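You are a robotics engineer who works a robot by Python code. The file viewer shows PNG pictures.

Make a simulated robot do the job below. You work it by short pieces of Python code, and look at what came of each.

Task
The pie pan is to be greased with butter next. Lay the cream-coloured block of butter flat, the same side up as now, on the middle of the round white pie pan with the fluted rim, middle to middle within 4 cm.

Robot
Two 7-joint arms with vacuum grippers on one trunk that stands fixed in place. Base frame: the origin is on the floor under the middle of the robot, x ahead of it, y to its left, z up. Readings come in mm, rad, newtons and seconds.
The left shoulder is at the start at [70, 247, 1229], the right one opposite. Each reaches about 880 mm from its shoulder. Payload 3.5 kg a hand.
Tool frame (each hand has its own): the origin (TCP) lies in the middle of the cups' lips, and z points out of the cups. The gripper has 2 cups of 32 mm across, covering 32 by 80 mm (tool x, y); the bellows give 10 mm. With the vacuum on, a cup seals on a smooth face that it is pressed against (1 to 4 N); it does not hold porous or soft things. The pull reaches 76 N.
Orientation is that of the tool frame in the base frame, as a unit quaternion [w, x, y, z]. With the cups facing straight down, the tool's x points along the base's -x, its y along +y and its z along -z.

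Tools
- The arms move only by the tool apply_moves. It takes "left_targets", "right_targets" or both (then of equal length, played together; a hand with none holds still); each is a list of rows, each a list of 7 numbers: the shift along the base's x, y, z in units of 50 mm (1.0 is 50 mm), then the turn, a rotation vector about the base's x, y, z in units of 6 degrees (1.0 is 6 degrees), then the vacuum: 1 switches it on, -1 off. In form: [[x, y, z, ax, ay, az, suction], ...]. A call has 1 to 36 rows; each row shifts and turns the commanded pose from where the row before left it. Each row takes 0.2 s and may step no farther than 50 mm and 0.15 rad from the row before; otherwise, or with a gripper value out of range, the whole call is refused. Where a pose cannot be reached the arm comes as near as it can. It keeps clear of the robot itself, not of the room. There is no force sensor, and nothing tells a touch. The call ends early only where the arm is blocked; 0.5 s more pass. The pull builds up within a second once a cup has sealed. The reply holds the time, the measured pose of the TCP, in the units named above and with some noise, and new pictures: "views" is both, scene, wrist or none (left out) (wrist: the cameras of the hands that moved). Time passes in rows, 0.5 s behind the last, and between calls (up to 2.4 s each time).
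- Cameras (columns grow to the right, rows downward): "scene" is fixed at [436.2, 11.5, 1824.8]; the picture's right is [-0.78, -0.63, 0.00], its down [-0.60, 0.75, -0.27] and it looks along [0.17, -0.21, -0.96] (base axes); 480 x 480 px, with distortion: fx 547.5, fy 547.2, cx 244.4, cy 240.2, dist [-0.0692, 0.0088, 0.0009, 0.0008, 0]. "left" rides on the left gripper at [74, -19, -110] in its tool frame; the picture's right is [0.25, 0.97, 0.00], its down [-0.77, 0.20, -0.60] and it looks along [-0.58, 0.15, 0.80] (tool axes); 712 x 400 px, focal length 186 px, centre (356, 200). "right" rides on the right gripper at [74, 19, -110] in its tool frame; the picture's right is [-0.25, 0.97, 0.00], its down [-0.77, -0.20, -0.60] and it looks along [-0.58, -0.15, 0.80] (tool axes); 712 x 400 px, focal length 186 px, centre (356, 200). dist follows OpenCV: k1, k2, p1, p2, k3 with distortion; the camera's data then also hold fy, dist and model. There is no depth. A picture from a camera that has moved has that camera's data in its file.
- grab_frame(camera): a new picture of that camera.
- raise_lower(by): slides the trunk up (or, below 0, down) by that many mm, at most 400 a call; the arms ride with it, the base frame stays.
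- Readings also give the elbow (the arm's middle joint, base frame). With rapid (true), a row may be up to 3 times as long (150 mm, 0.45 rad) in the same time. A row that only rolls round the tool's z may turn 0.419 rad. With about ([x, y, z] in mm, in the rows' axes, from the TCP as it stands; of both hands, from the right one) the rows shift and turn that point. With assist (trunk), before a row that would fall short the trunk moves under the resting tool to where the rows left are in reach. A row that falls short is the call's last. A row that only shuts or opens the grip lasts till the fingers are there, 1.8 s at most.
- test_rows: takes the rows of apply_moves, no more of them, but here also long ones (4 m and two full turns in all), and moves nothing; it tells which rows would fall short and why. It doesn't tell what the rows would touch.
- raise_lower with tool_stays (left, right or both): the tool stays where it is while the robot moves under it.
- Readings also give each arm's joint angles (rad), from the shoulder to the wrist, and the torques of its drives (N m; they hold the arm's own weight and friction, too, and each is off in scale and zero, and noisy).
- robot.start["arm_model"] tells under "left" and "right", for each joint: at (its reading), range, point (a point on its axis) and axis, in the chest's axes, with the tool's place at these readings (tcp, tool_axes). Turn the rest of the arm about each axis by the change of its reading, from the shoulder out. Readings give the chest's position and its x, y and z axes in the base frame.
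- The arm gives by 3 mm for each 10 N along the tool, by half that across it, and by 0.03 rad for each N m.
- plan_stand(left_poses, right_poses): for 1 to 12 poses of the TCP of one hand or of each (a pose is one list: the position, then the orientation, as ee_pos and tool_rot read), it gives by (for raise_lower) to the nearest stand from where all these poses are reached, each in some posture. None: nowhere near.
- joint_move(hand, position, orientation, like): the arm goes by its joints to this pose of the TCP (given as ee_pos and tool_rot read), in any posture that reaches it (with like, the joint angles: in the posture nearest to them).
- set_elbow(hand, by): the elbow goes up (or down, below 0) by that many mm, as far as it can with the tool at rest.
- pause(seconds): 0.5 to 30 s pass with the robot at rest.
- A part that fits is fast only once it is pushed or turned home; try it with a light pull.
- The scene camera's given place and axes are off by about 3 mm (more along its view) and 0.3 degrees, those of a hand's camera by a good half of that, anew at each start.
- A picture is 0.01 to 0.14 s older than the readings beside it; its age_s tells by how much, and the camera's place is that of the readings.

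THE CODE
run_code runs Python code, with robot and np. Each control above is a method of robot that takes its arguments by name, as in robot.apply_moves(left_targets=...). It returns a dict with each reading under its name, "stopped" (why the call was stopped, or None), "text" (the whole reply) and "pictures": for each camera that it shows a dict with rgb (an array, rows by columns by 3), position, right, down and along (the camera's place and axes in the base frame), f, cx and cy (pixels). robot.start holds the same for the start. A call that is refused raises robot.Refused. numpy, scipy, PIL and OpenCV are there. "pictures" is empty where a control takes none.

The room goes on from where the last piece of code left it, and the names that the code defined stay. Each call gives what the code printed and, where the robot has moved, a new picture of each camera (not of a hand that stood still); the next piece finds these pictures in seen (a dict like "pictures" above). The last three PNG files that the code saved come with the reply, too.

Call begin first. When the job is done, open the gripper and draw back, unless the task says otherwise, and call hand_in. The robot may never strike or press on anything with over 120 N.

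Request:
begin()

```text
The code runs in /workdir/runs/start0.
time_s: 0.0
left_ee_pos: [468.6, 148.8, 1228.2]
left_tool_rot: [0.001, 0.0, 1.0, 0.0]
left_joint angles: [2.616, 0.333, 0.916, 1.833, 1.101, -0.876, -0.192]
left_joint torques: [14.38, 0.06, 5.23, -4.37, 0.08, -0.2, -0.03]
left_elbow: [260.7, 338.2, 1518.3]
right_ee_pos: [422.3, -294.9, 1183.4]
right_tool_rot: [0.0, 0.001, 1.0, 0.0]
right_joint angles: [2.808, 0.634, 0.592, 2.114, 1.065, -0.738, -0.38]
right_joint torques: [11.33, -6.33, 4.99, -4.9, -0.11, -0.16, -0.08]
right_elbow: [190.2, -444.8, 1502.2]
trunk travel left (down, up): [-725.0, 115.0]
chest position: [-0.3, -0.4, 1229.0]
chest axes: [[1.0, -0.0002, -0.0001], [0.0002, 1.0, 0.0001], [0.0001, -0.0001, 1.0]]
at 0 s; pictures: scene, right, left
```

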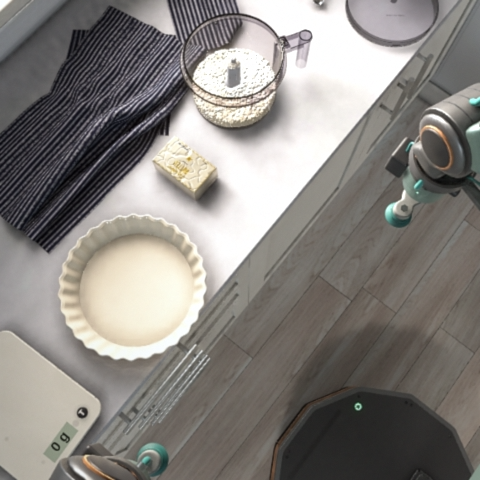

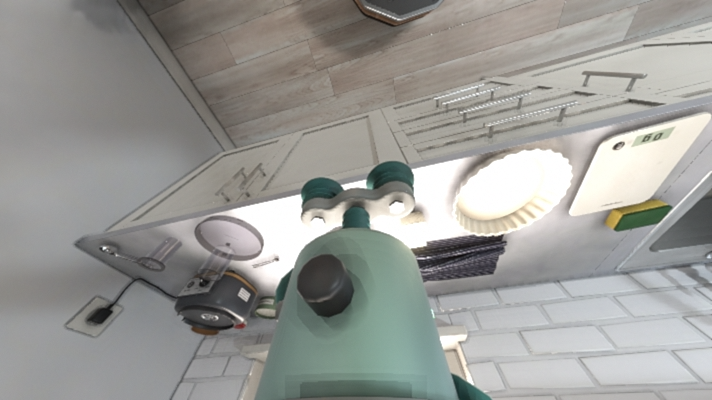

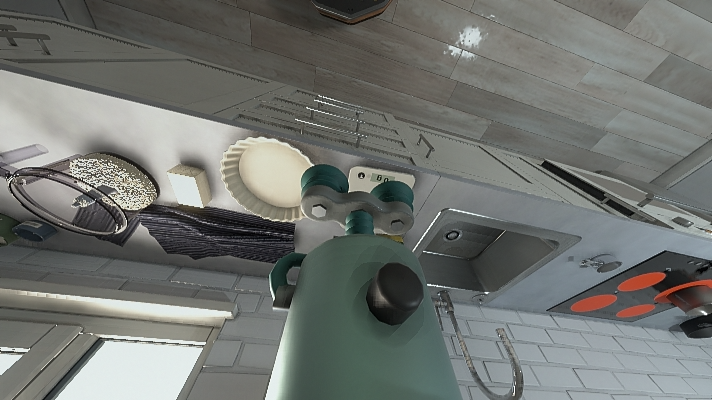

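```python
import cv2, numpy as np
from PIL import Image
S=robot.start
print(S.keys())
for k,p in S['pictures'].items():
    print(k,{a:(b if a!='rgb' else b.shape) for a,b in p.items()})
print(S['arm_model'])
im=S['pictures']['scene']['rgb']
Image.fromarray(im).resize((1200,1200),Image.LANCZOS).save('s.png')
Image.fromarray(im[110:230,130:250]).resize((960,960),Image.LANCZOS).save('b.png')
Image.fromarray(S['pictures']['left']['rgb'][100:260,120:360]).resize((1200,800),Image.LANCZOS).save('l.png')
```

```text
dict_keys(['stopped', 'text', 'time_s', 'left_ee_pos', 'left_tool_rot', 'left_joint angles', 'left_joint torques', 'left_elbow', 'right_ee_pos', 'right_tool_rot', 'right_joint angles', 'right_joint torques', 'right_elbow', 'trunk travel left (down, up)', 'chest position', 'chest axes', 'pictures', 'arm_model'])
scene {'position': array([ 436.2,   11.5, 1824.8]), 'right': array([-0.7794, -0.6265,  0.    ]), 'down': array([-0.6032,  0.7505, -0.2701]), 'along': array([ 0.1692, -0.2105, -0.9628]), 'f': 547.5, 'cx': 244.4, 'cy': 240.2, 'fy': 547.2, 'dist': array([-0.0692,  0.0088,  0.0009,  0.0008,  0.    ]), 'model': 'radial', 'age_s': 0.085, 'rgb': (480, 480, 3)}
right {'position': array([ 349.1, -276.1, 1293.7]), 'right': array([2.547e-01, 9.671e-01, 8.000e-04]), 'down': array([ 0.7713, -0.2036,  0.603 ]), 'along': array([ 0.5832, -0.1529, -0.7978]), 'f': 186.5, 'cx': 356.0, 'cy': 200.0, 'age_s': 0.028, 'rgb': (400, 712, 3)}
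left {'position': array([ 395.3,  127.8, 1339.1]), 'right': array([-2.527e-01,  9.676e-01, -4.000e-04]), 'down': array([0.7703, 0.2014, 0.605 ]), 'along': array([ 0.5854,  0.1525, -0.7962]), 'f': 186.5, 'cx': 356.0, 'cy': 200.0, 'age_s': 0.051, 'rgb': (400, 712, 3)}
{'left': {'at': [2.61625, 0.33406, 0.91665, 1.83312, 1.10148, -0.87668, -0.19251], 'range': [[-1.15192, 2.96706], [-0.40143, 2.56563], [-2.56563, 2.56563], [0.03491, 2.51327], [-1.46608, 1.46608], [-2.00713, 2.00713], [-3.00197, 3.00197]], 'point': [[69.9, 174.3, 0.1], [69.9, 246.8, 0.1], [120.6, 281.9, 87.7], [259.5, 340.6, 289.6], [410.0, 137.2, 239.4], [468.6, 148.7, 189.7], [468.6, 148.7, 134.7]], 'axis': [[0.0, -1.0, 0.0001], [-0.8652, 0.0, 0.5014], [-0.4737, -0.3279, -0.8174], [0.5865, 0.5749, -0.5705], [0.6279, 0.1223, 0.7687], [0.1911, -0.9816, 0.0001], [-0.0001, 0.0001, 1.0]], 'slides': [False, False, False, False, False, False, False], 'tcp': [468.7, 148.6, -0.3], 'tool_axes': [[-1.0, 0.0002, -0.0001], [0.0002, 1.0, -0.0001], [0.0001, -0.0001, -1.0]]}, 'right': {'at': [2.80841, 0.63408, 0.59184, 2.11342, 1.06483, -0.73827, -0.38066], 'range': [[-1.15192, 2.96706], [-0.40143, 2.56563], [-2.56563, 2.56563], [0.03491, 2.51327], [-1.46608, 1.46608], [-2.00713, 2.00713], [-3.00197, 3.00197]], 'point': [[69.9, -174.1, 0.1], [69.9, -246.6, 0.1], [98.1, -310.1, 81.7], [191.7, -444.3, 273.4], [373.8, -275.9, 202.6], [422.4, -295.4, 145.2], [422.4, -295.3, 90.2]], 'axis': [[0.0, -1.0, 0.0001], [0.9451, 0.0, -0.3269], [0.2634, -0.5923, 0.7614], [-0.3666, 0.6687, 0.6469], [-0.6863, 0.2751, -0.6732], [-0.3718, -0.9283, -0.0004], [0.0003, 0.0003, -1.0]], 'slides': [False, False, False, False, False, False, False], 'tcp': [422.5, -295.3, -44.8], 'tool_axes': [[-1.0, 0.0003, -0.0003], [0.0003, 1.0, 0.0003], [0.0003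, 0.0003, -1.0]]}}
at 0 s; pictures: s.png, b.png, l.png
```

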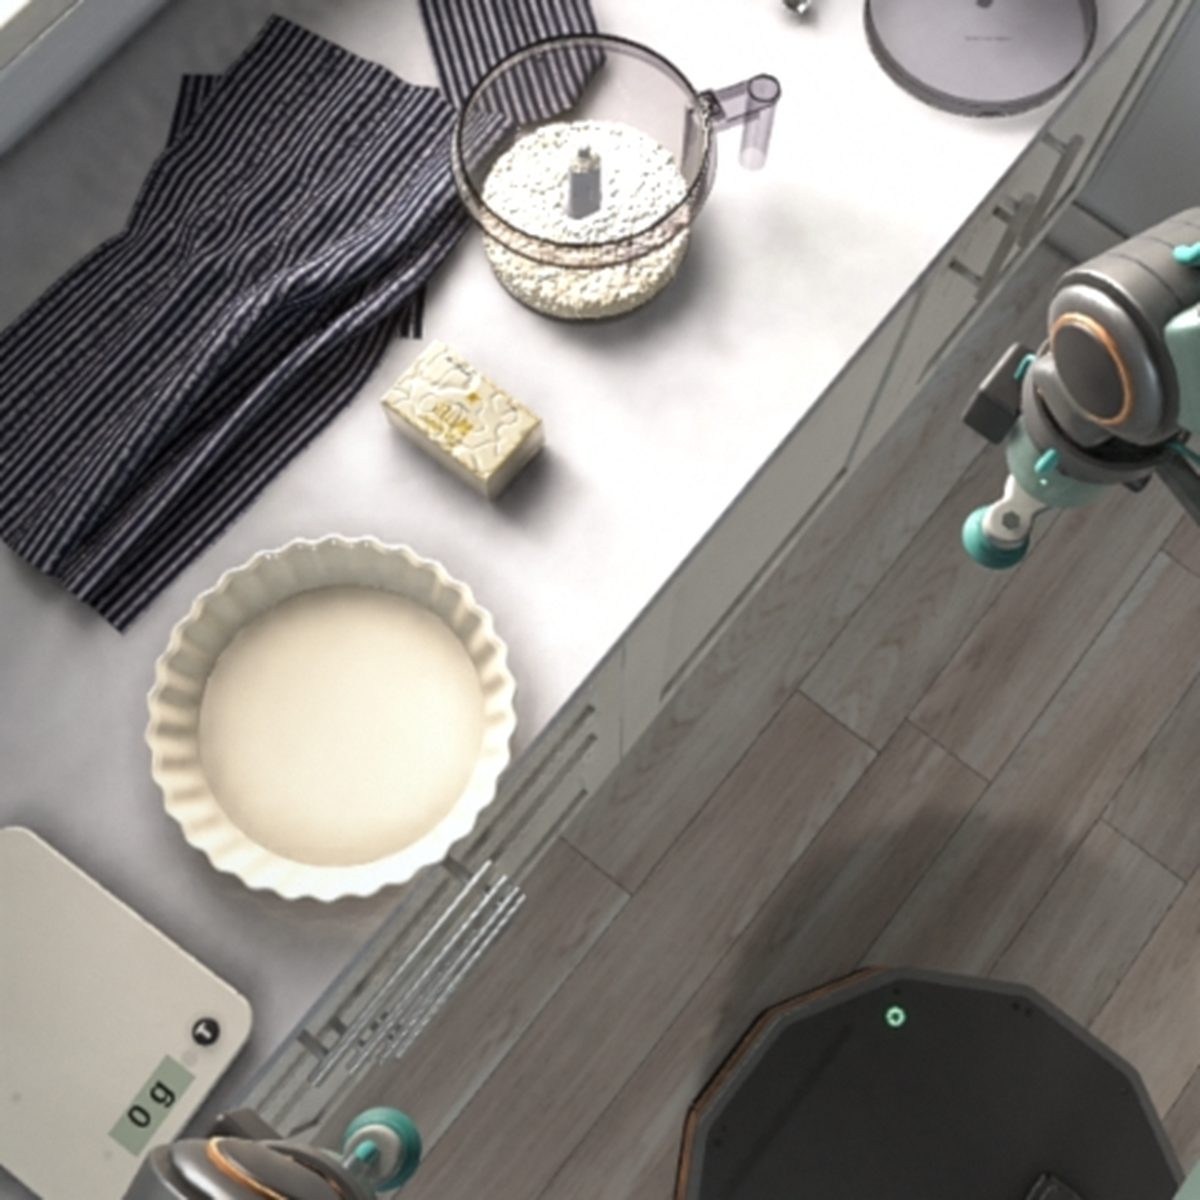

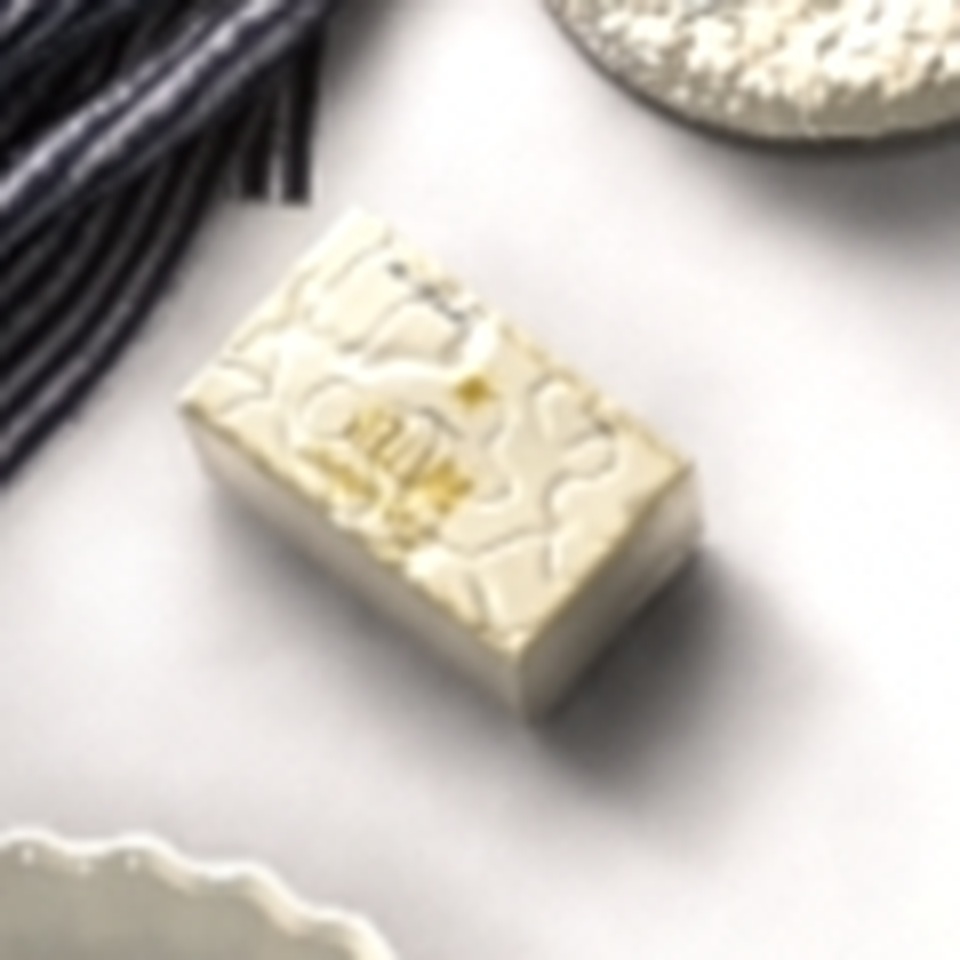

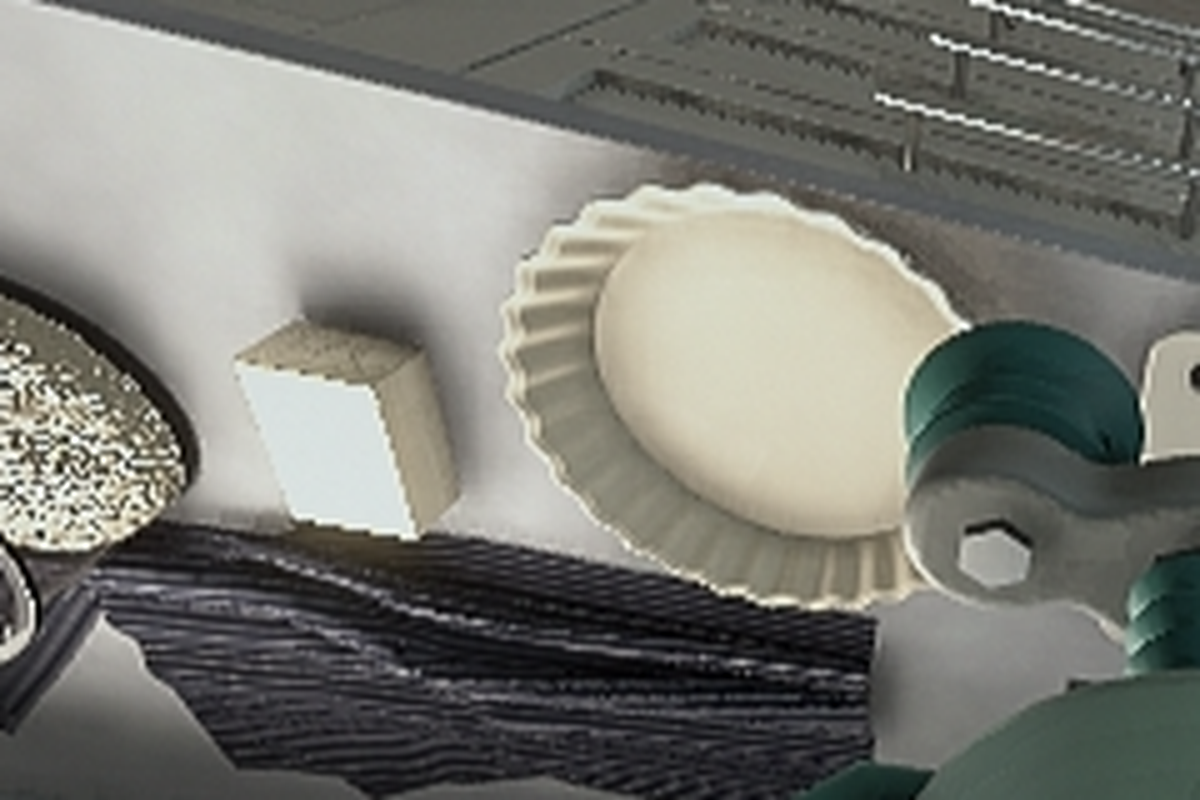

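```python
def ray(p,u,v):
    if 'dist' in p and p['dist'] is not None:
        K=np.array([[p['f'],0,p['cx']],[0,p.get('fy',p['f']),p['cy']],[0,0,1]])
        x,y=cv2.undistortPoints(np.array([[[u,v]]],float),K,np.array(p['dist'],float))[0,0]
    else:
        x,y=(u-p['cx'])/p['f'],(v-p['cy'])/p['f']
    d=x*np.array(p['right'])+y*np.array(p['down'])+np.array(p['along'])
    return np.array(p['position'],float),d/np.linalg.norm(d)
def tri(rs):
    A=np.zeros((3,3));b=np.zeros(3)
    for o,d in rs:
        M=np.eye(3)-np.outer(d,d);A+=M;b+=M@o
    X=np.linalg.solve(A,b)
    return X,[np.linalg.norm(np.cross(X-o,d)) for o,d in rs]
def onz(p,u,v,z):
    o,d=ray(p,u,v);return o+d*(z-o[2])/d[2]
def proj(p,X):
    X=np.atleast_2d(X)-p['position']
    R=np.array([p['right'],p['down'],p['along']])
    c=X@R.T
    K=np.array([[p['f'],0,p['cx']],[0,p.get('fy',p['f']),p['cy']],[0,0,1]])
    return cv2.projectPoints(c,np.zeros(3),np.zeros(3),K,np.array(p.get('dist',np.zeros(5)),float))[0][:,0]
sc=S['pictures']['scene'];lf=S['pictures']['left'];rt=S['pictures']['right']
s=lambda u,v:(130+u/8-.5,110+v/8-.5)
l=lambda u,v:(120+u/5-.5,100+v/5-.5)
for n,a,b in [('farR',(355,207),(292,520)),('farL',(180,405),(417,540)),('nearL',(520,655),(375,385)),('nearR',(695,462),(237,362)),('nearLb',(528,718),(422,350)),('nearRb',(705,535),(300,320))]:
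    X,e=tri([ray(sc,*s(*a)),ray(lf,*l(*b))]);print(n,X.round(1),np.round(e,1))
Image.fromarray(im[200:375,45:220]).resize((1050,1050),Image.LANCZOS).save('p.png')
Image.fromarray(rt['rgb'][120:280,380:620]).resize((1200,800),Image.LANCZOS).save('r.png')
```

```text
farR [ 806.1 -249.1  954.9] [1.5 1.5]
farL [ 805.4 -189.8  953.8] [1.7 1.7]
nearL [ 713.1 -193.9  945.5] [1.6 1.6]
nearR [ 711.5 -250.1  950.1] [2.3 2.3]
nearLb [ 711.9 -191.9  912.5] [0.9 0.9]
nearRb [ 710.7 -250.5  909.2] [1.7 1.7]
at 0 s; pictures: p.png, r.png
```

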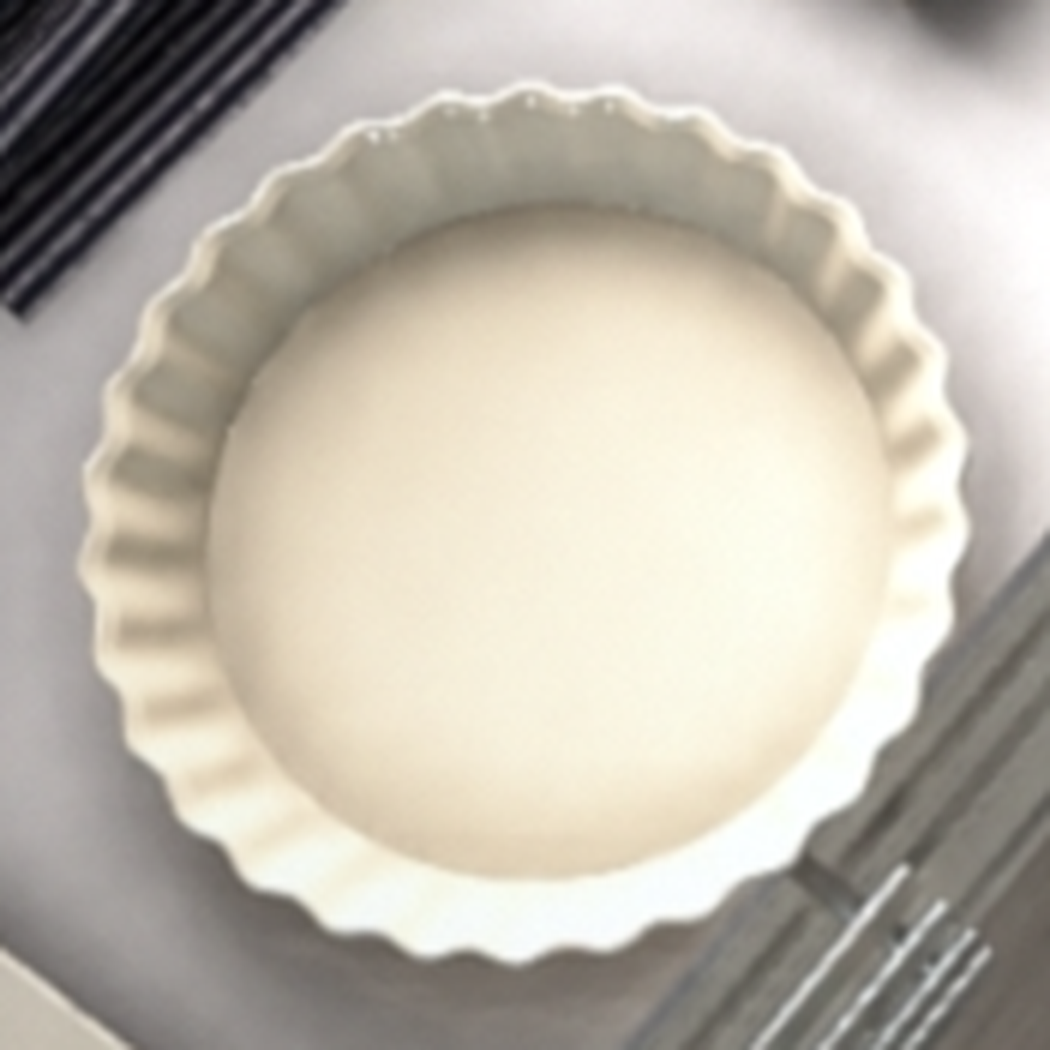

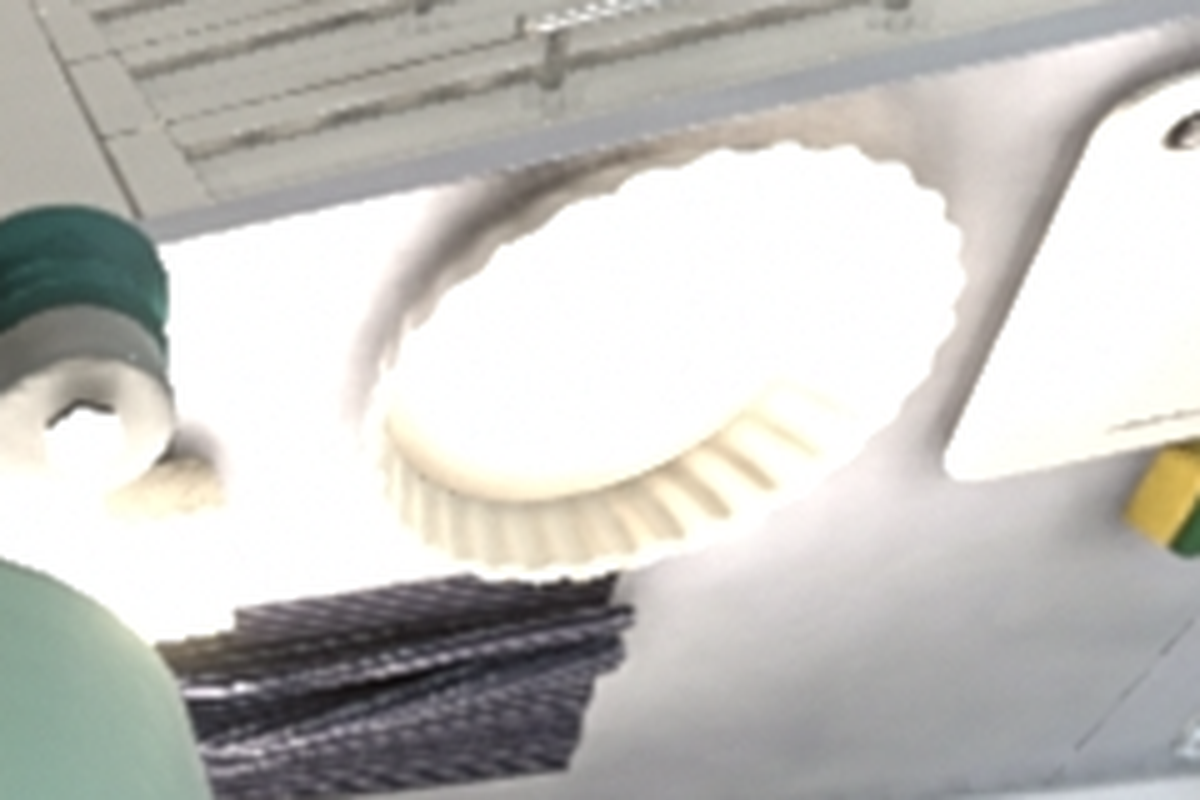

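```python
from scipy.optimize import least_squares
p6=lambda u,v:(45+u/6-.5,200+v/6-.5)
r5=lambda u,v:(380+u/5-.5,120+v/5-.5)
floor_s=[(560,203),(400,243),(300,315),(230,425),(208,540),(230,680),(320,805),(430,865),(540,880),(680,845),(800,750),(875,620),(890,500),(850,345),(770,262),(660,212)]
floor_l=[(595,325),(615,262),(660,222),(730,208),(820,232),(610,395),(660,465),(740,517),(830,538),(890,530)]
floor_r=[(390,430),(440,482),(520,502),(600,488),(680,455),(750,405)]
rim_s=[(530,85),(370,125),(205,240),(108,390),(85,560),(128,745),(250,885),(425,955),(610,950),(790,865),(912,715),(965,530),(942,355),(850,205),(700,110)]
rim_l=[(505,350),(520,265),(590,205),(700,185),(810,210),(900,255),(530,440),(600,520),(700,585),(800,608),(870,605)]
rim_r=[(500,250),(630,180),(790,142),(900,170),(960,240),(955,330),(900,415),(780,508),(650,565),(550,580),(450,560),(390,490)]
def fit(sets,x0):
    def f(x):
        return np.concatenate([[np.linalg.norm(onz(p,*q,x[2])[:2]-x[:2])-x[3] for q in pts] for p,pts in sets])
    r=least_squares(f,x0);return r.x.round(1),np.std(r.fun).round(2)
print('floor',fit([(sc,[p6(*q) for q in floor_s]),(lf,[l(*q) for q in floor_l]),(rt,[r5(*q) for q in floor_r])],[690,0,915,100]))
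print('rim',fit([(sc,[p6(*q) for q in rim_s]),(lf,[l(*q) for q in rim_l]),(rt,[r5(*q) for q in rim_r])],[690,0,955,120]))
print('bowl base',onz(sc,235,100,915), 'rim', [onz(sc,u,v,1060).round() for u,v in [(233,107),(181,60),(233,13),(286,60)]])
from scipy.spatial.transform import Rotation as Rot
def quat(yaw):
    R=Rot.from_euler('z',yaw,degrees=True)*Rot.from_quat([0,1,0,0])
    q=R.as_quat();return [q[3],q[0],q[1],q[2]]
for yaw in (90,-90):
    P=[[759,-221,950]+quat(yaw),[759,-221,1080]+quat(yaw),[690,0,955]+quat(yaw),[690,0,1080]+quat(yaw)]
    print(yaw,robot.plan_stand(right_poses=P)['text'])
    print(robot.test_rows(right_targets=[[0,0,0,0,0,yaw/6,-1],[(759-422)/50,(295-221)/50,-1,0,0,0,-1],[0,0,(950-1133)/50,0,0,0,-1],[0,0,2,0,0,0,-1],[-70/50,220/50,0,0,0,0,-1],[0,0,-2,0,0,0,-1]])['text'])
```

```text
floor (array([685.9,  -6.5, 918.7,  96.3]), np.float64(1.51))
rim (array([684.4,  -5.1, 955.5, 119.8]), np.float64(2.0))
bowl base [ 780.53427411 -388.75810312  915.        ] rim [array([ 720., -313., 1060.]), array([ 840., -327., 1060.]), array([ 832., -451., 1060.]), array([ 708., -433., 1060.])]
90 by: None
right hand would fall short: row 2 (row 2: the arm is stretched; short by 7.0 mm and 0.0 rad; another posture of the arm reaches the last pose; with assist the robot looks for a place from which the rows are in reach)
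-90 by: None
right hand would fall short: row 2 (row 2: the arm is stretched; short by 6.0 mm and 0.0 rad; another posture of the arm reaches the last pose; with assist the robot looks for a place from which the rows are in reach)
at 0 s; pictures: scene
```

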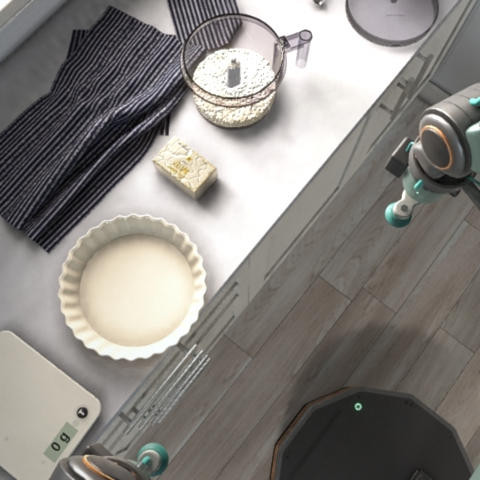

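```python
for yaw in (90,-90,0):
    for pos in ([759,-221,945],[759,-221,1020],[759,-221,1080],[750,-221,945],[740,-221,945],[685,-6,955],[685,-6,1030]):
        print(yaw,pos,robot.plan_stand(right_poses=[pos+quat(yaw)])['text'])
AM=S['arm_model']
def fk(q,hand='right',full=False):
    m=AM[hand];R=np.eye(3);t=np.zeros(3);pts=[]
    for i in range(7):
        a=np.array(m['axis'][i]);a=a/np.linalg.norm(a);p=np.array(m['point'][i])
        pts.append(R@p+t)
        Ri=Rot.from_rotvec(a*(q[i]-m['at'][i])).as_matrix()
        t=R@(p-Ri@p)+t;R=R@Ri
    T=R@np.array(m['tcp'])+t;Rt=R@np.array(m['tool_axes']).T
    return (T,Rt,pts) if full else (T,Rt)
print(np.round(fk(np.zeros(7),full=True)[2],1),fk(np.zeros(7)))
```

```text
90 [759, -221, 945] by: None
90 [759, -221, 1020] by: None
90 [759, -221, 1080] by: None
90 [750, -221, 945] by: None
90 [740, -221, 945] by: None
90 [685, -6, 955] by: None
90 [685, -6, 1030] by: None
-90 [759, -221, 945] by: None
-90 [759, -221, 1020] by: None
-90 [759, -221, 1080] by: None
-90 [750, -221, 945] by: None
-90 [740, -221, 945] by: None
-90 [685, -6, 955] by: None
-90 [685, -6, 1030] by: None
0 [759, -221, 945] by: None
0 [759, -221, 1020] by: None
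0 [759, -221, 1080] by: None
0 [750, -221, 945] by: None
0 [740, -221, 945] by: None
0 [685, -6, 955] by: None
0 [685, -6, 1030] by: None
[[ 6.990e+01 -1.741e+02  1.000e-01]
 [ 6.990e+01 -2.466e+02  1.000e-01]
 [ 6.990e+01 -2.466e+02 -1.071e+02]
 [ 3.890e+01 -2.467e+02 -3.572e+02]
 [ 6.990e+01 -2.466e+02 -6.132e+02]
 [ 7.000e+01 -2.467e+02 -6.909e+02]
 [ 7.000e+01 -2.466e+02 -7.459e+02]] (array([  70.05181417, -246.60523672, -880.93545078]), array([[-1.00000007e+00,  1.94765763e-04,  1.37656001e-05],
       [ 1.94676954e-04,  1.00000007e+00,  8.61408906e-05],
       [-1.38388303e-05,  8.60535701e-05, -1.00000009e+00]]))
at 0 s; pictures: scene
```

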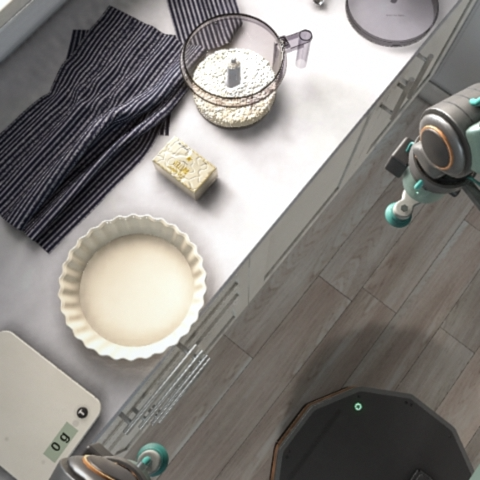

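```python
for pos in ([422,-295,1183],[600,-221,1000],[650,-221,1000],[700,-221,1000],[720,-221,1000],[640,-6,960]):
    r=robot.plan_stand(right_poses=[pos+quat(0)]);print(pos,r)
print('left',robot.plan_stand(left_poses=[[685,-6,955]+quat(0)]))
rng=np.array(AM['right']['range'])
def Rt(yaw): return (Rot.from_euler('z',yaw,degrees=True)*Rot.from_quat([0,1,0,0])).as_matrix()
def ik(pos,R,chest,q0,hand='right'):
    tgt=np.array(pos,float)-np.array([0,0,chest])
    def f(q):
        T,Rr=fk(q,hand);return np.concatenate([T-tgt,300*Rot.from_matrix(Rr@R.T).as_rotvec(),0.05*(q-q0)])
    r=least_squares(f,np.clip(q0,rng[:,0]+1e-3,rng[:,1]-1e-3),bounds=(rng[:,0],rng[:,1]))
    return r.x,np.linalg.norm(r.fun[:3]),np.linalg.norm(r.fun[3:6])/300
q0=np.array(S['right_joint angles'])
for chest in (1229,1150):
  for yaw in (90,-90):
    for pos in ([759,-221,945],[754,-221,945],[754,-221,1020],[685,-6,955],[685,-6,1030]):
        q,e,a=ik(pos,Rt(yaw),chest,q0);print(chest,yaw,pos,q.round(2),round(e,1),round(a,3))
```

```text
[422, -295, 1183] {'stopped': None, 'text': 'by: 0.0', 'by': 0.0, 'pictures': {}}
[600, -221, 1000] {'stopped': None, 'text': 'by: 0.0', 'by': 0.0, 'pictures': {}}
[650, -221, 1000] {'stopped': None, 'text': 'by: 0.0', 'by': 0.0, 'pictures': {}}
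[700, -221, 1000] {'stopped': None, 'text': 'by: 0.0', 'by': 0.0, 'pictures': {}}
[720, -221, 1000] {'stopped': None, 'text': 'by: 0.0', 'by': 0.0, 'pictures': {}}
[640, -6, 960] {'stopped': None, 'text': 'by: 0.0', 'by': 0.0, 'pictures': {}}
left {'stopped': None, 'text': 'by: None', 'by': None, 'pictures': {}}
1229 90 [759, -221, 945] [ 1.52 -0.04 -0.    0.18  0.   -1.34 -1.53] 1.5 0.003
1229 90 [754, -221, 945] [ 1.61 -0.04  0.01  0.36  0.03 -1.25 -1.56] 0.0 0.0
1229 90 [754, -221, 1020] [ 1.78 -0.04  0.02  0.5   0.05 -1.28 -1.58] 0.0 0.0
1229 90 [685, -6, 955] [ 1.81 -0.35  0.19  0.74  0.21 -1.05 -1.37] 0.0 0.0
1229 90 [685, -6, 1030] [ 1.96 -0.34  0.23  0.79  0.21 -1.14 -1.37] 0.0 0.0
1229 -90 [759, -221, 945] [ 1.52 -0.04 -0.    0.18  0.   -1.34  1.61] 1.6 0.003
1229 -90 [754, -221, 945] [ 1.57 -0.05  0.07  0.28  0.23 -1.28  1.4 ] 0.0 0.0
1229 -90 [754, -221, 1020] [ 1.73 -0.06  0.11  0.37  0.41 -1.33  1.25] 0.0 0.0
1229 -90 [685, -6, 955] [ 1.71 -0.37  0.39  0.52  0.75 -1.07  1.3 ] 0.0 0.0
1229 -90 [685, -6, 1030] [ 1.85 -0.36  0.4   0.56  0.81 -1.16  1.26] 0.0 0.0
1150 90 [759, -221, 945] [ 1.74 -0.04  0.01  0.4   0.03 -1.34 -1.56] 0.0 0.0
1150 90 [754, -221, 945] [ 1.79 -0.04  0.02  0.5   0.05 -1.29 -1.58] 0.0 0.0
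1150 90 [754, -221, 1020] [ 1.88 -0.04  0.02  0.46  0.02 -1.42 -1.55] 0.0 0.0
1150 90 [685, -6, 955] [ 1.97 -0.34  0.23  0.79  0.21 -1.15 -1.37] 0.0 0.0
1150 90 [685, -6, 1030] [ 2.07 -0.33  0.23  0.76  0.17 -1.28 -1.34] 0.0 0.0
1150 -90 [759, -221, 945] [ 1.7  -0.06  0.06  0.31  0.28 -1.38  1.36] 0.0 0.0
1150 -90 [754, -221, 945] [ 1.73 -0.07  0.1   0.38  0.41 -1.34  1.25] 0.0 0.0
1150 -90 [754, -221, 1020] [ 1.83 -0.07  0.05  0.35  0.35 -1.47  1.3 ] 0.0 0.0
1150 -90 [685, -6, 955] [ 1.86 -0.36  0.4   0.56  0.81 -1.17  1.26] 0.0 0.0
1150 -90 [685, -6, 1030] [ 1.97 -0.38  0.33  0.55  0.75 -1.34  1.31] 0.0 0.0
at 0 s; pictures: scene
```

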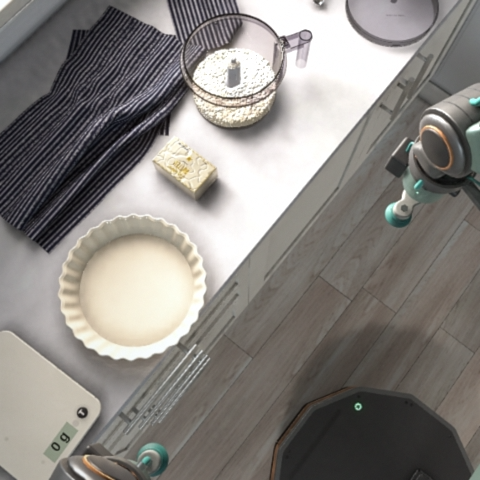

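```python
Image.fromarray(im[0:140,170:320]).resize((1050,980),Image.LANCZOS).save('a.png')
Image.fromarray(lf['rgb'][130:260,0:180]).resize((1080,780),Image.LANCZOS).save('b.png')
c=im[70:240,360:480]
big=np.array(Image.fromarray(c).resize((720,1020),Image.LANCZOS))
T=np.array(S['right_ee_pos'])
for dz in (0,50,100,150,190):
    for d,col in (([0,0],(255,0,0)),([50,0],(0,255,0)),([80,0],(255,255,0)),([-50,0],(0,0,255))):
        u,v=proj(sc,T+[d[0],d[1],dz])[0]
        cv2.circle(big,(int((u+.5-360)*6),int((v+.5-70)*6)),4,col,-1)
Image.fromarray(big).save('c.png')
```

```text
at 0 s; pictures: a.png, b.png, c.png
```

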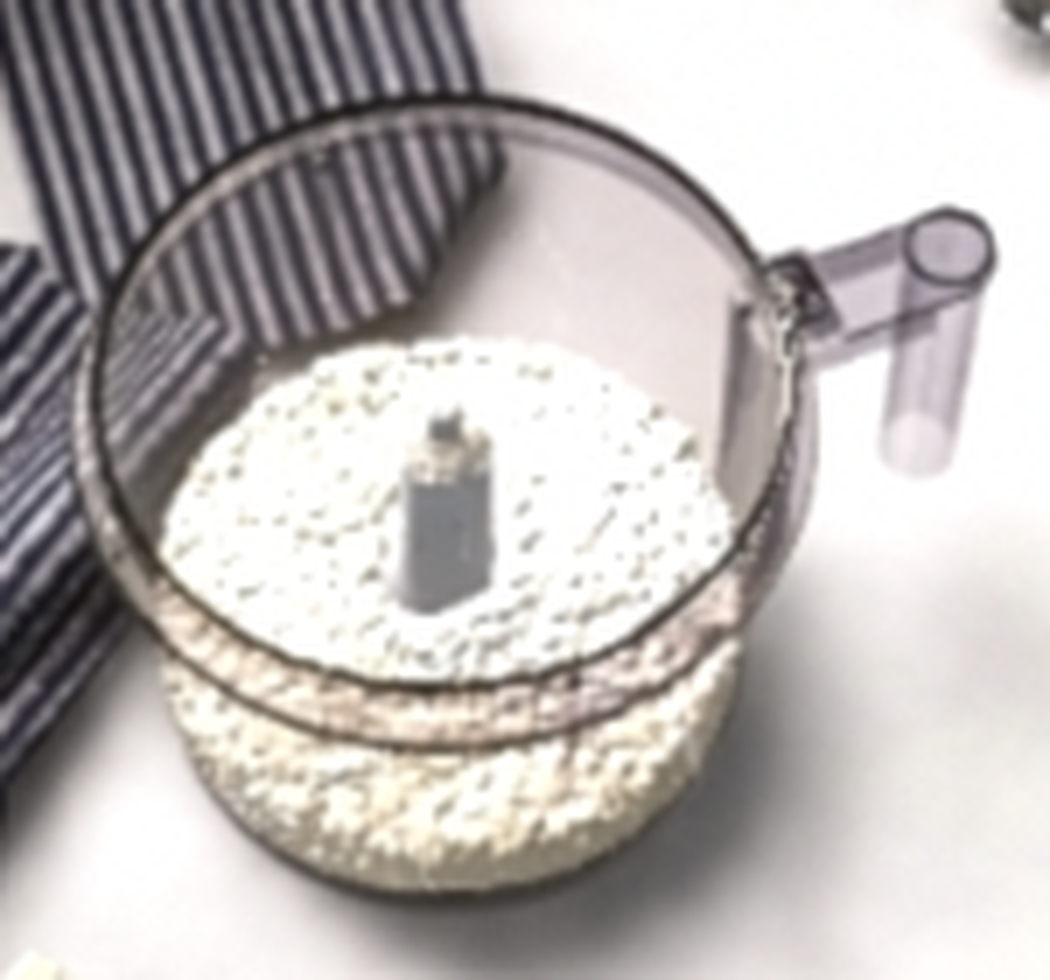

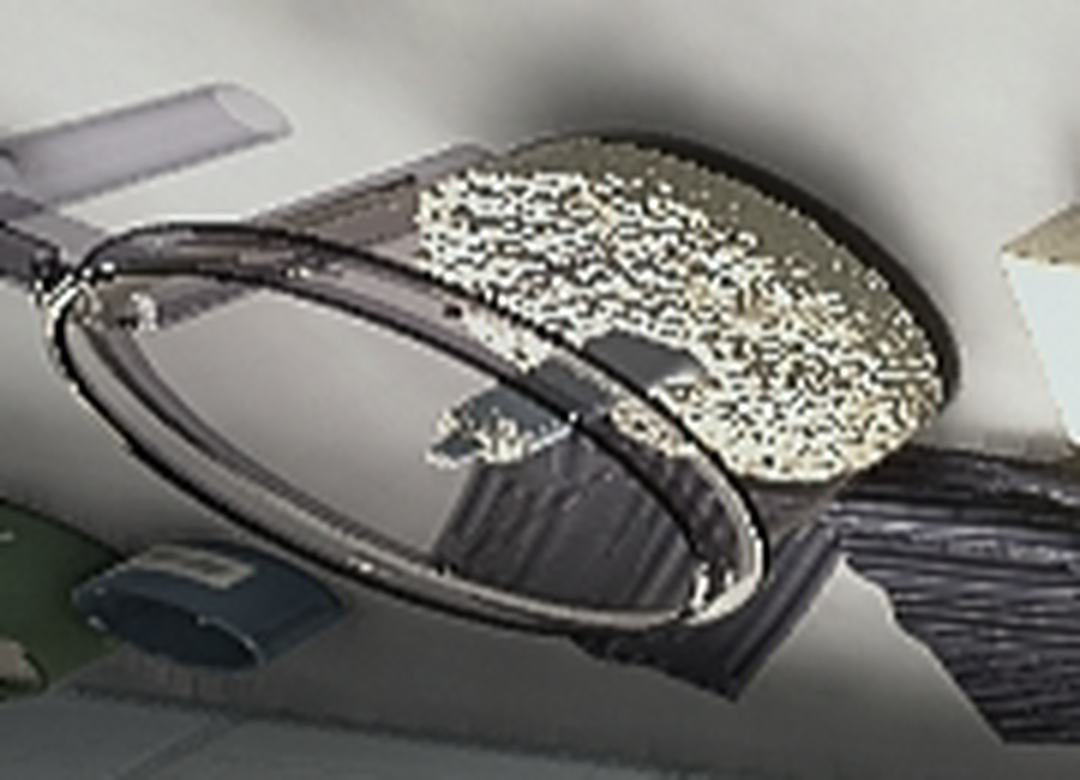

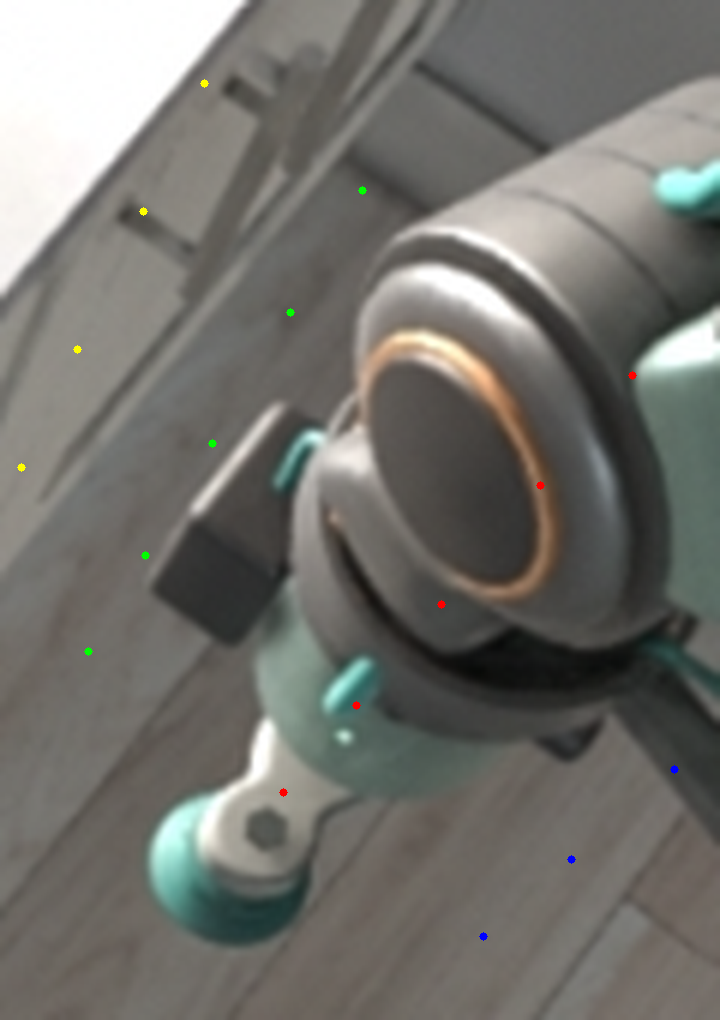

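```python
a7=lambda u,v:(170+u/7-.5,v/7-.5)
b6=lambda u,v:(u/6-.5,130+v/6-.5)
print('bowl rim',fit([(sc,[a7(*q) for q in [(450,100),(250,155),(120,290),(100,430),(170,590),(300,670),(450,690),(620,655),(750,530),(790,400),(720,220),(600,125)]]),(lf,[b6(*q) for q in [(60,330),(130,275),(250,275),(400,325),(570,415),(680,520),(700,600),(600,630),(450,610),(280,550),(130,445)]])],[780,-390,1060,70]))
def show(r):
    print({k:v for k,v in r.items() if k not in('pictures','text')})
r=robot.raise_lower(by=-60,tool_stays='both');show(r)
r=robot.apply_moves(right_targets=[[0,0,0,0,0,-15/12,-1]]*12);show(r)
```

```text
bowl rim (array([ 791.4, -397.5, 1038.2,   82.7]), np.float64(1.87))
{'stopped': None, 'time_s': 1.7, 'left_ee_pos': [468.9, 148.4, 1228.3], 'left_tool_rot': [0.001, 0.0, 1.0, 0.0], 'left_joint angles': [2.712, 0.265, 0.873, 1.7, 1.176, -1.033, -0.33], 'left_joint torques': [13.09, 1.15, 4.49, -4.49, 0.02, -0.15, -0.03], 'left_elbow': [234.1, 319.8, 1482.6], 'right_ee_pos': [422.5, -295.1, 1183.5], 'right_tool_rot': [0.0, 0.001, 1.0, 0.0], 'right_joint angles': [2.897, 0.572, 0.592, 2.007, 1.143, -0.892, -0.485], 'right_joint torques': [10.37, -5.23, 4.67, -5.3, -0.15, -0.04, -0.03], 'right_elbow': [171.6, -425.6, 1465.3], 'trunk travel left (down, up)': [-665.0, 175.0], 'chest position': [0.7, 0.2, 1171.3], 'chest axes': [[1.0, 0.0, -0.0002], [0.0, 1.0, 0.0001], [0.0002, -0.0001, 1.0]]}
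{'stopped': None, 'time_s': 4.5, 'left_ee_pos': [468.4, 149.0, 1228.2], 'left_tool_rot': [0.001, 0.0, 1.0, 0.0], 'left_joint angles': [2.716, 0.265, 0.869, 1.696, 1.178, -1.038, -0.335], 'left_joint torques': [13.4, 0.82, 4.29, -4.85, 0.08, -0.19, -0.05], 'left_elbow': [234.3, 316.3, 1481.0], 'right_ee_pos': [422.4, -295.3, 1183.3], 'right_tool_rot': [-0.002, 0.708, 0.706, -0.001], 'right_joint angles': [2.829, 0.635, 0.721, 1.988, 1.288, -0.86, 1.051], 'right_joint torques': [11.03, -5.45, 5.13, -5.11, -0.06, -0.1, -0.11], 'right_elbow': [183.9, -441.5, 1448.3], "right joints allow a turn about the tool's z of": [1.92, -4.014], 'trunk travel left (down, up)': [-665.0, 175.0], 'chest position': [0.1, -0.5, 1169.2], 'chest axes': [[1.0, 0.0, -0.0001], [0.0, 1.0, 0.0001], [0.0001, -0.0001, 1.0]]}
at 5 s; pictures: scene, right
```

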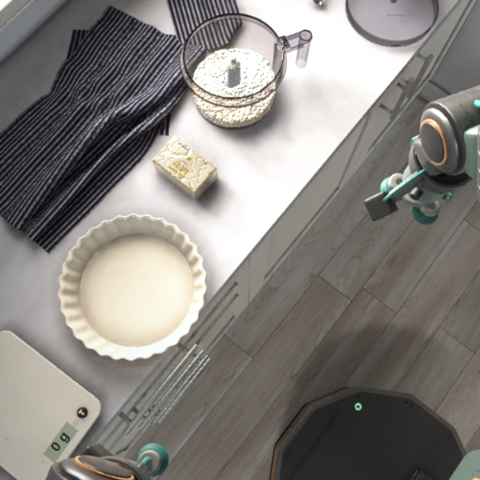

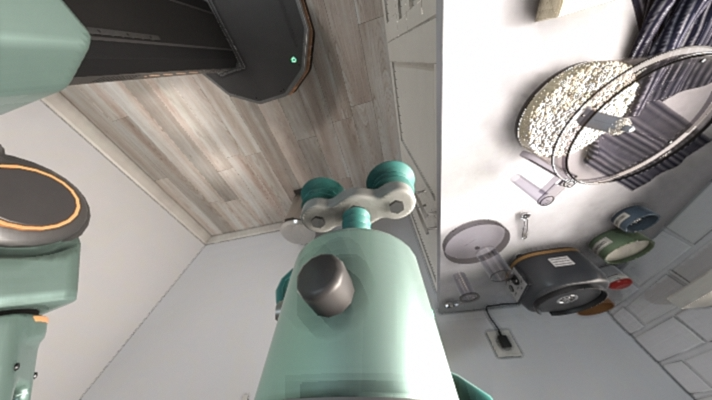

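```python
cmd=np.array([422.4,-295.2,1183.4])
def rows(d,suc=-1,step=30,rot=(0,0,0),n=None):
    d=np.array(d,float)
    n=n or max(1,int(np.ceil(np.linalg.norm(d)/step)),int(np.ceil(np.linalg.norm(rot)/6)))
    return [list(d/n/50)+list(np.array(rot,float)/n/6)+[suc]]*n
def go(p,suc=-1,step=30,rot=(0,0,0),views='none'):
    global cmd
    r=robot.apply_moves(right_targets=rows(np.array(p)-cmd,suc,step,rot),views=views)
    cmd=np.array(p,float)
    print('stopped',r['stopped'],'pos',r['right_ee_pos'],'rot',r['right_tool_rot'],'\n q',r['right_joint angles'],'\n tq',r['right_joint torques'],'elbow',r['right_elbow'],'chest',r['chest position'])
    return r
way=[cmd,[690,-215,1070],[757,-221,1020],[757,-221,945],[757,-221,1030],[685,-6,1030],[685,-6,955]]
print(robot.test_rows(right_targets=[list((np.array(b)-a)/50)+[0,0,0,-1] for a,b in zip(way,way[1:])])['text'])
r=go([690,-215,1070])
```

```text
every row is in reach
stopped None pos [691.0, -213.8, 1068.5] rot [-0.002, 0.707, 0.707, -0.001] 
 q [2.103, 0.009, 0.429, 0.836, 0.99, -1.126, 0.852] 
 tq [23.25, 1.43, 1.45, -6.25, -0.06, -0.12, -0.04] elbow [390.9, -237.4, 1327.3] chest [0.9, 1.2, 1168.6]
at 7 s; pictures: scene, right
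```

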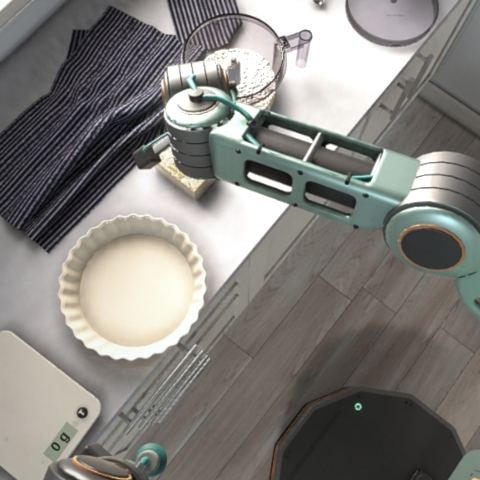

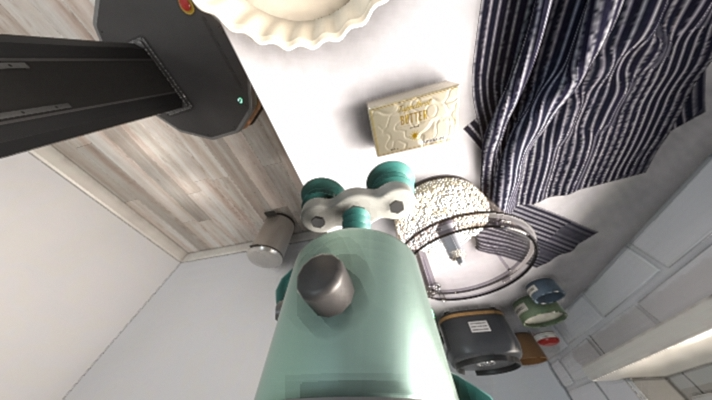

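```python
R1=seen['right']
Image.fromarray(R1['rgb'][70:170,355:475]).resize((1200,1000),Image.LANCZOS).save('a.png')
print({k:v for k,v in R1.items() if k!='rgb'})
print(proj(R1,[[806,-249,951],[806,-190,951],[712,-192,951],[712,-250,951],[712,-192,911],[806,-190,911]]))
```

```text
{'position': array([ 710.8, -139.1, 1178.3]), 'right': array([ 0.9671, -0.2543, -0.0031]), 'down': array([-0.201 , -0.7718,  0.6032]), 'along': array([-0.1559, -0.5828, -0.7976]), 'f': 186.5, 'cx': 356.0, 'cy': 200.0, 'age_s': 0.041}
[[453.67486438 142.2125428 ]
 [456.53223412  88.77751435]
 [369.47914296 115.06438591]
 [378.81883721 160.72073756]
 [367.81038459 107.72319903]
 [442.56751189  84.60496672]]
at 7 s; pictures: a.png
```

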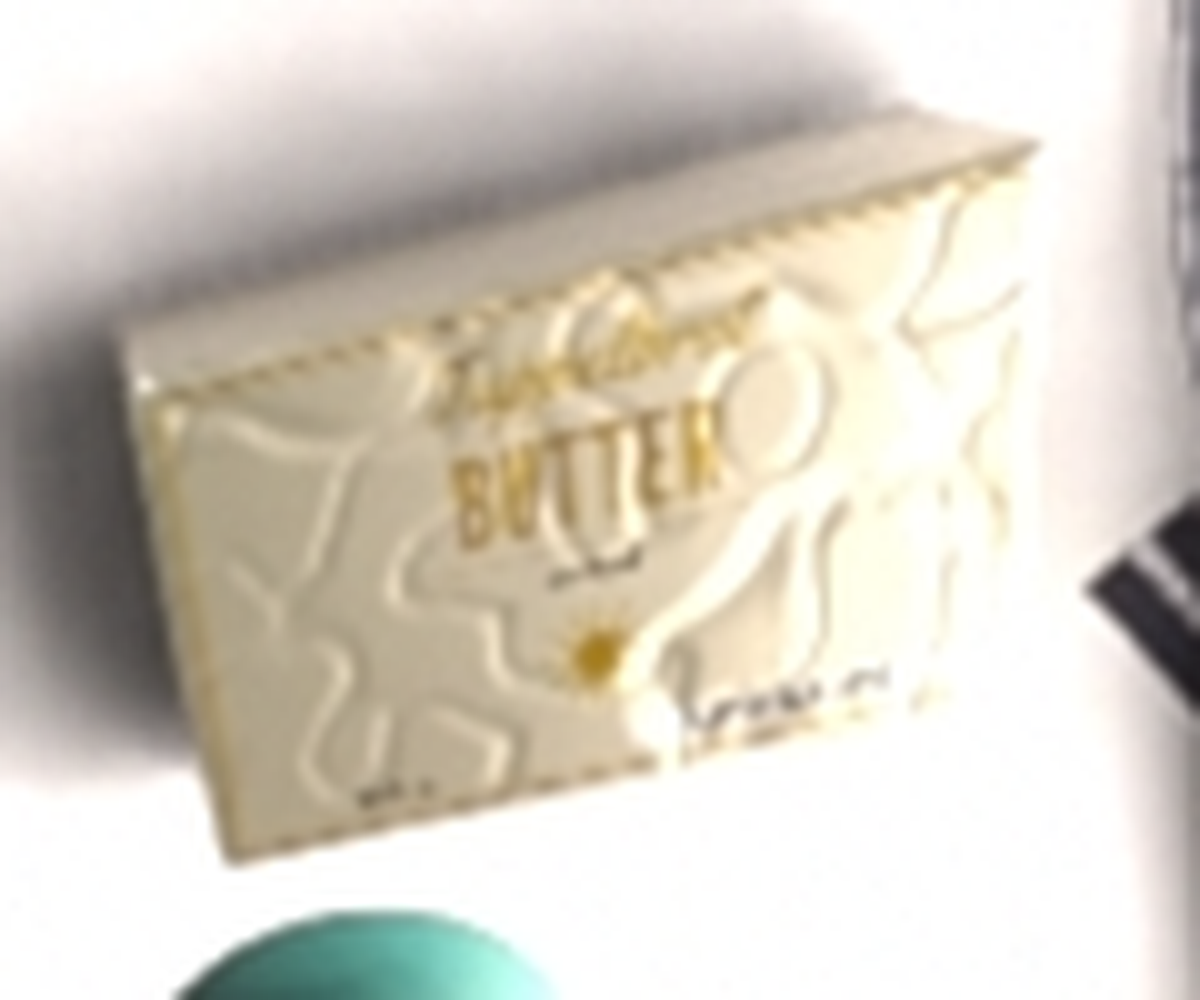

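```python
q10=lambda u,v:(355+u/10-.5,70+v/10-.5)
obs={'farR':[(sc,s(355,207)),(lf,l(292,520))],
'farL':[(sc,s(180,405)),(lf,l(417,540)),(R1,q10(1040,143))],
'nearL':[(sc,s(520,655)),(lf,l(375,385)),(R1,q10(138,392))],
'nearR':[(sc,s(695,462)),(lf,l(237,362)),(R1,q10(228,866))],
'nearLb':[(sc,s(528,718)),(lf,l(422,350)),(R1,q10(122,325))],
'farLb':[(lf,l(458,497)),(R1,q10(905,105))]}
for n,o in obs.items():
    X,e=tri([ray(p,*q) for p,q in o]);print(n,X.round(1),np.round(e,1))
r=go([750,-245,1085])
robot.pause(seconds=0.5)
R2=robot.grab_frame(camera='right')['pictures']['right']
print({k:v for k,v in R2.items() if k!='rgb'})
uv=proj(R2,[[759,-218,951]])[0].astype(int);print(uv)
o2=(uv[0]-60,uv[1]-50)
Image.fromarray(R2['rgb'][o2[1]:o2[1]+100,o2[0]:o2[0]+120]).resize((1200,1000),Image.LANCZOS).save('a.png')
```

```text
farR [ 806.1 -249.1  954.9] [1.5 1.5]
farL [ 804.6 -187.6  955.7] [3.3 0.4 2.9]
nearL [ 711.4 -189.9  949. ] [4.2 0.2 4.3]
nearR [ 711.  -247.6  950.5] [4.  1.7 3.9]
nearLb [ 710.8 -188.4  915.4] [3.4 0.9 4.2]
farLb [ 803.9 -185.5  920.4] [1.9 1.9]
stopped None pos [749.0, -244.1, 1084.1] rot [-0.001, 0.707, 0.707, -0.001] 
 q [1.827, -0.045, -0.007, 0.215, 0.379, -1.618, 1.234] 
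 tq [25.14, 0.57, -0.52, -7.19, -0.04, -0.06, -0.09] elbow [422.1, -229.5, 1229.1] chest [0.7, -0.5, 1169.3]
{'position': array([ 771.4, -170.9, 1195.3]), 'right': array([ 0.9669, -0.2552, -0.0017]), 'down': array([-0.2023, -0.7705,  0.6044]), 'along': array([-0.1556, -0.5841, -0.7967]), 'f': 186.5, 'cx': 356.0, 'cy': 200.0, 'age_s': 0.048}
[356 109]
at 9 s; pictures: scene, right, a.png
```

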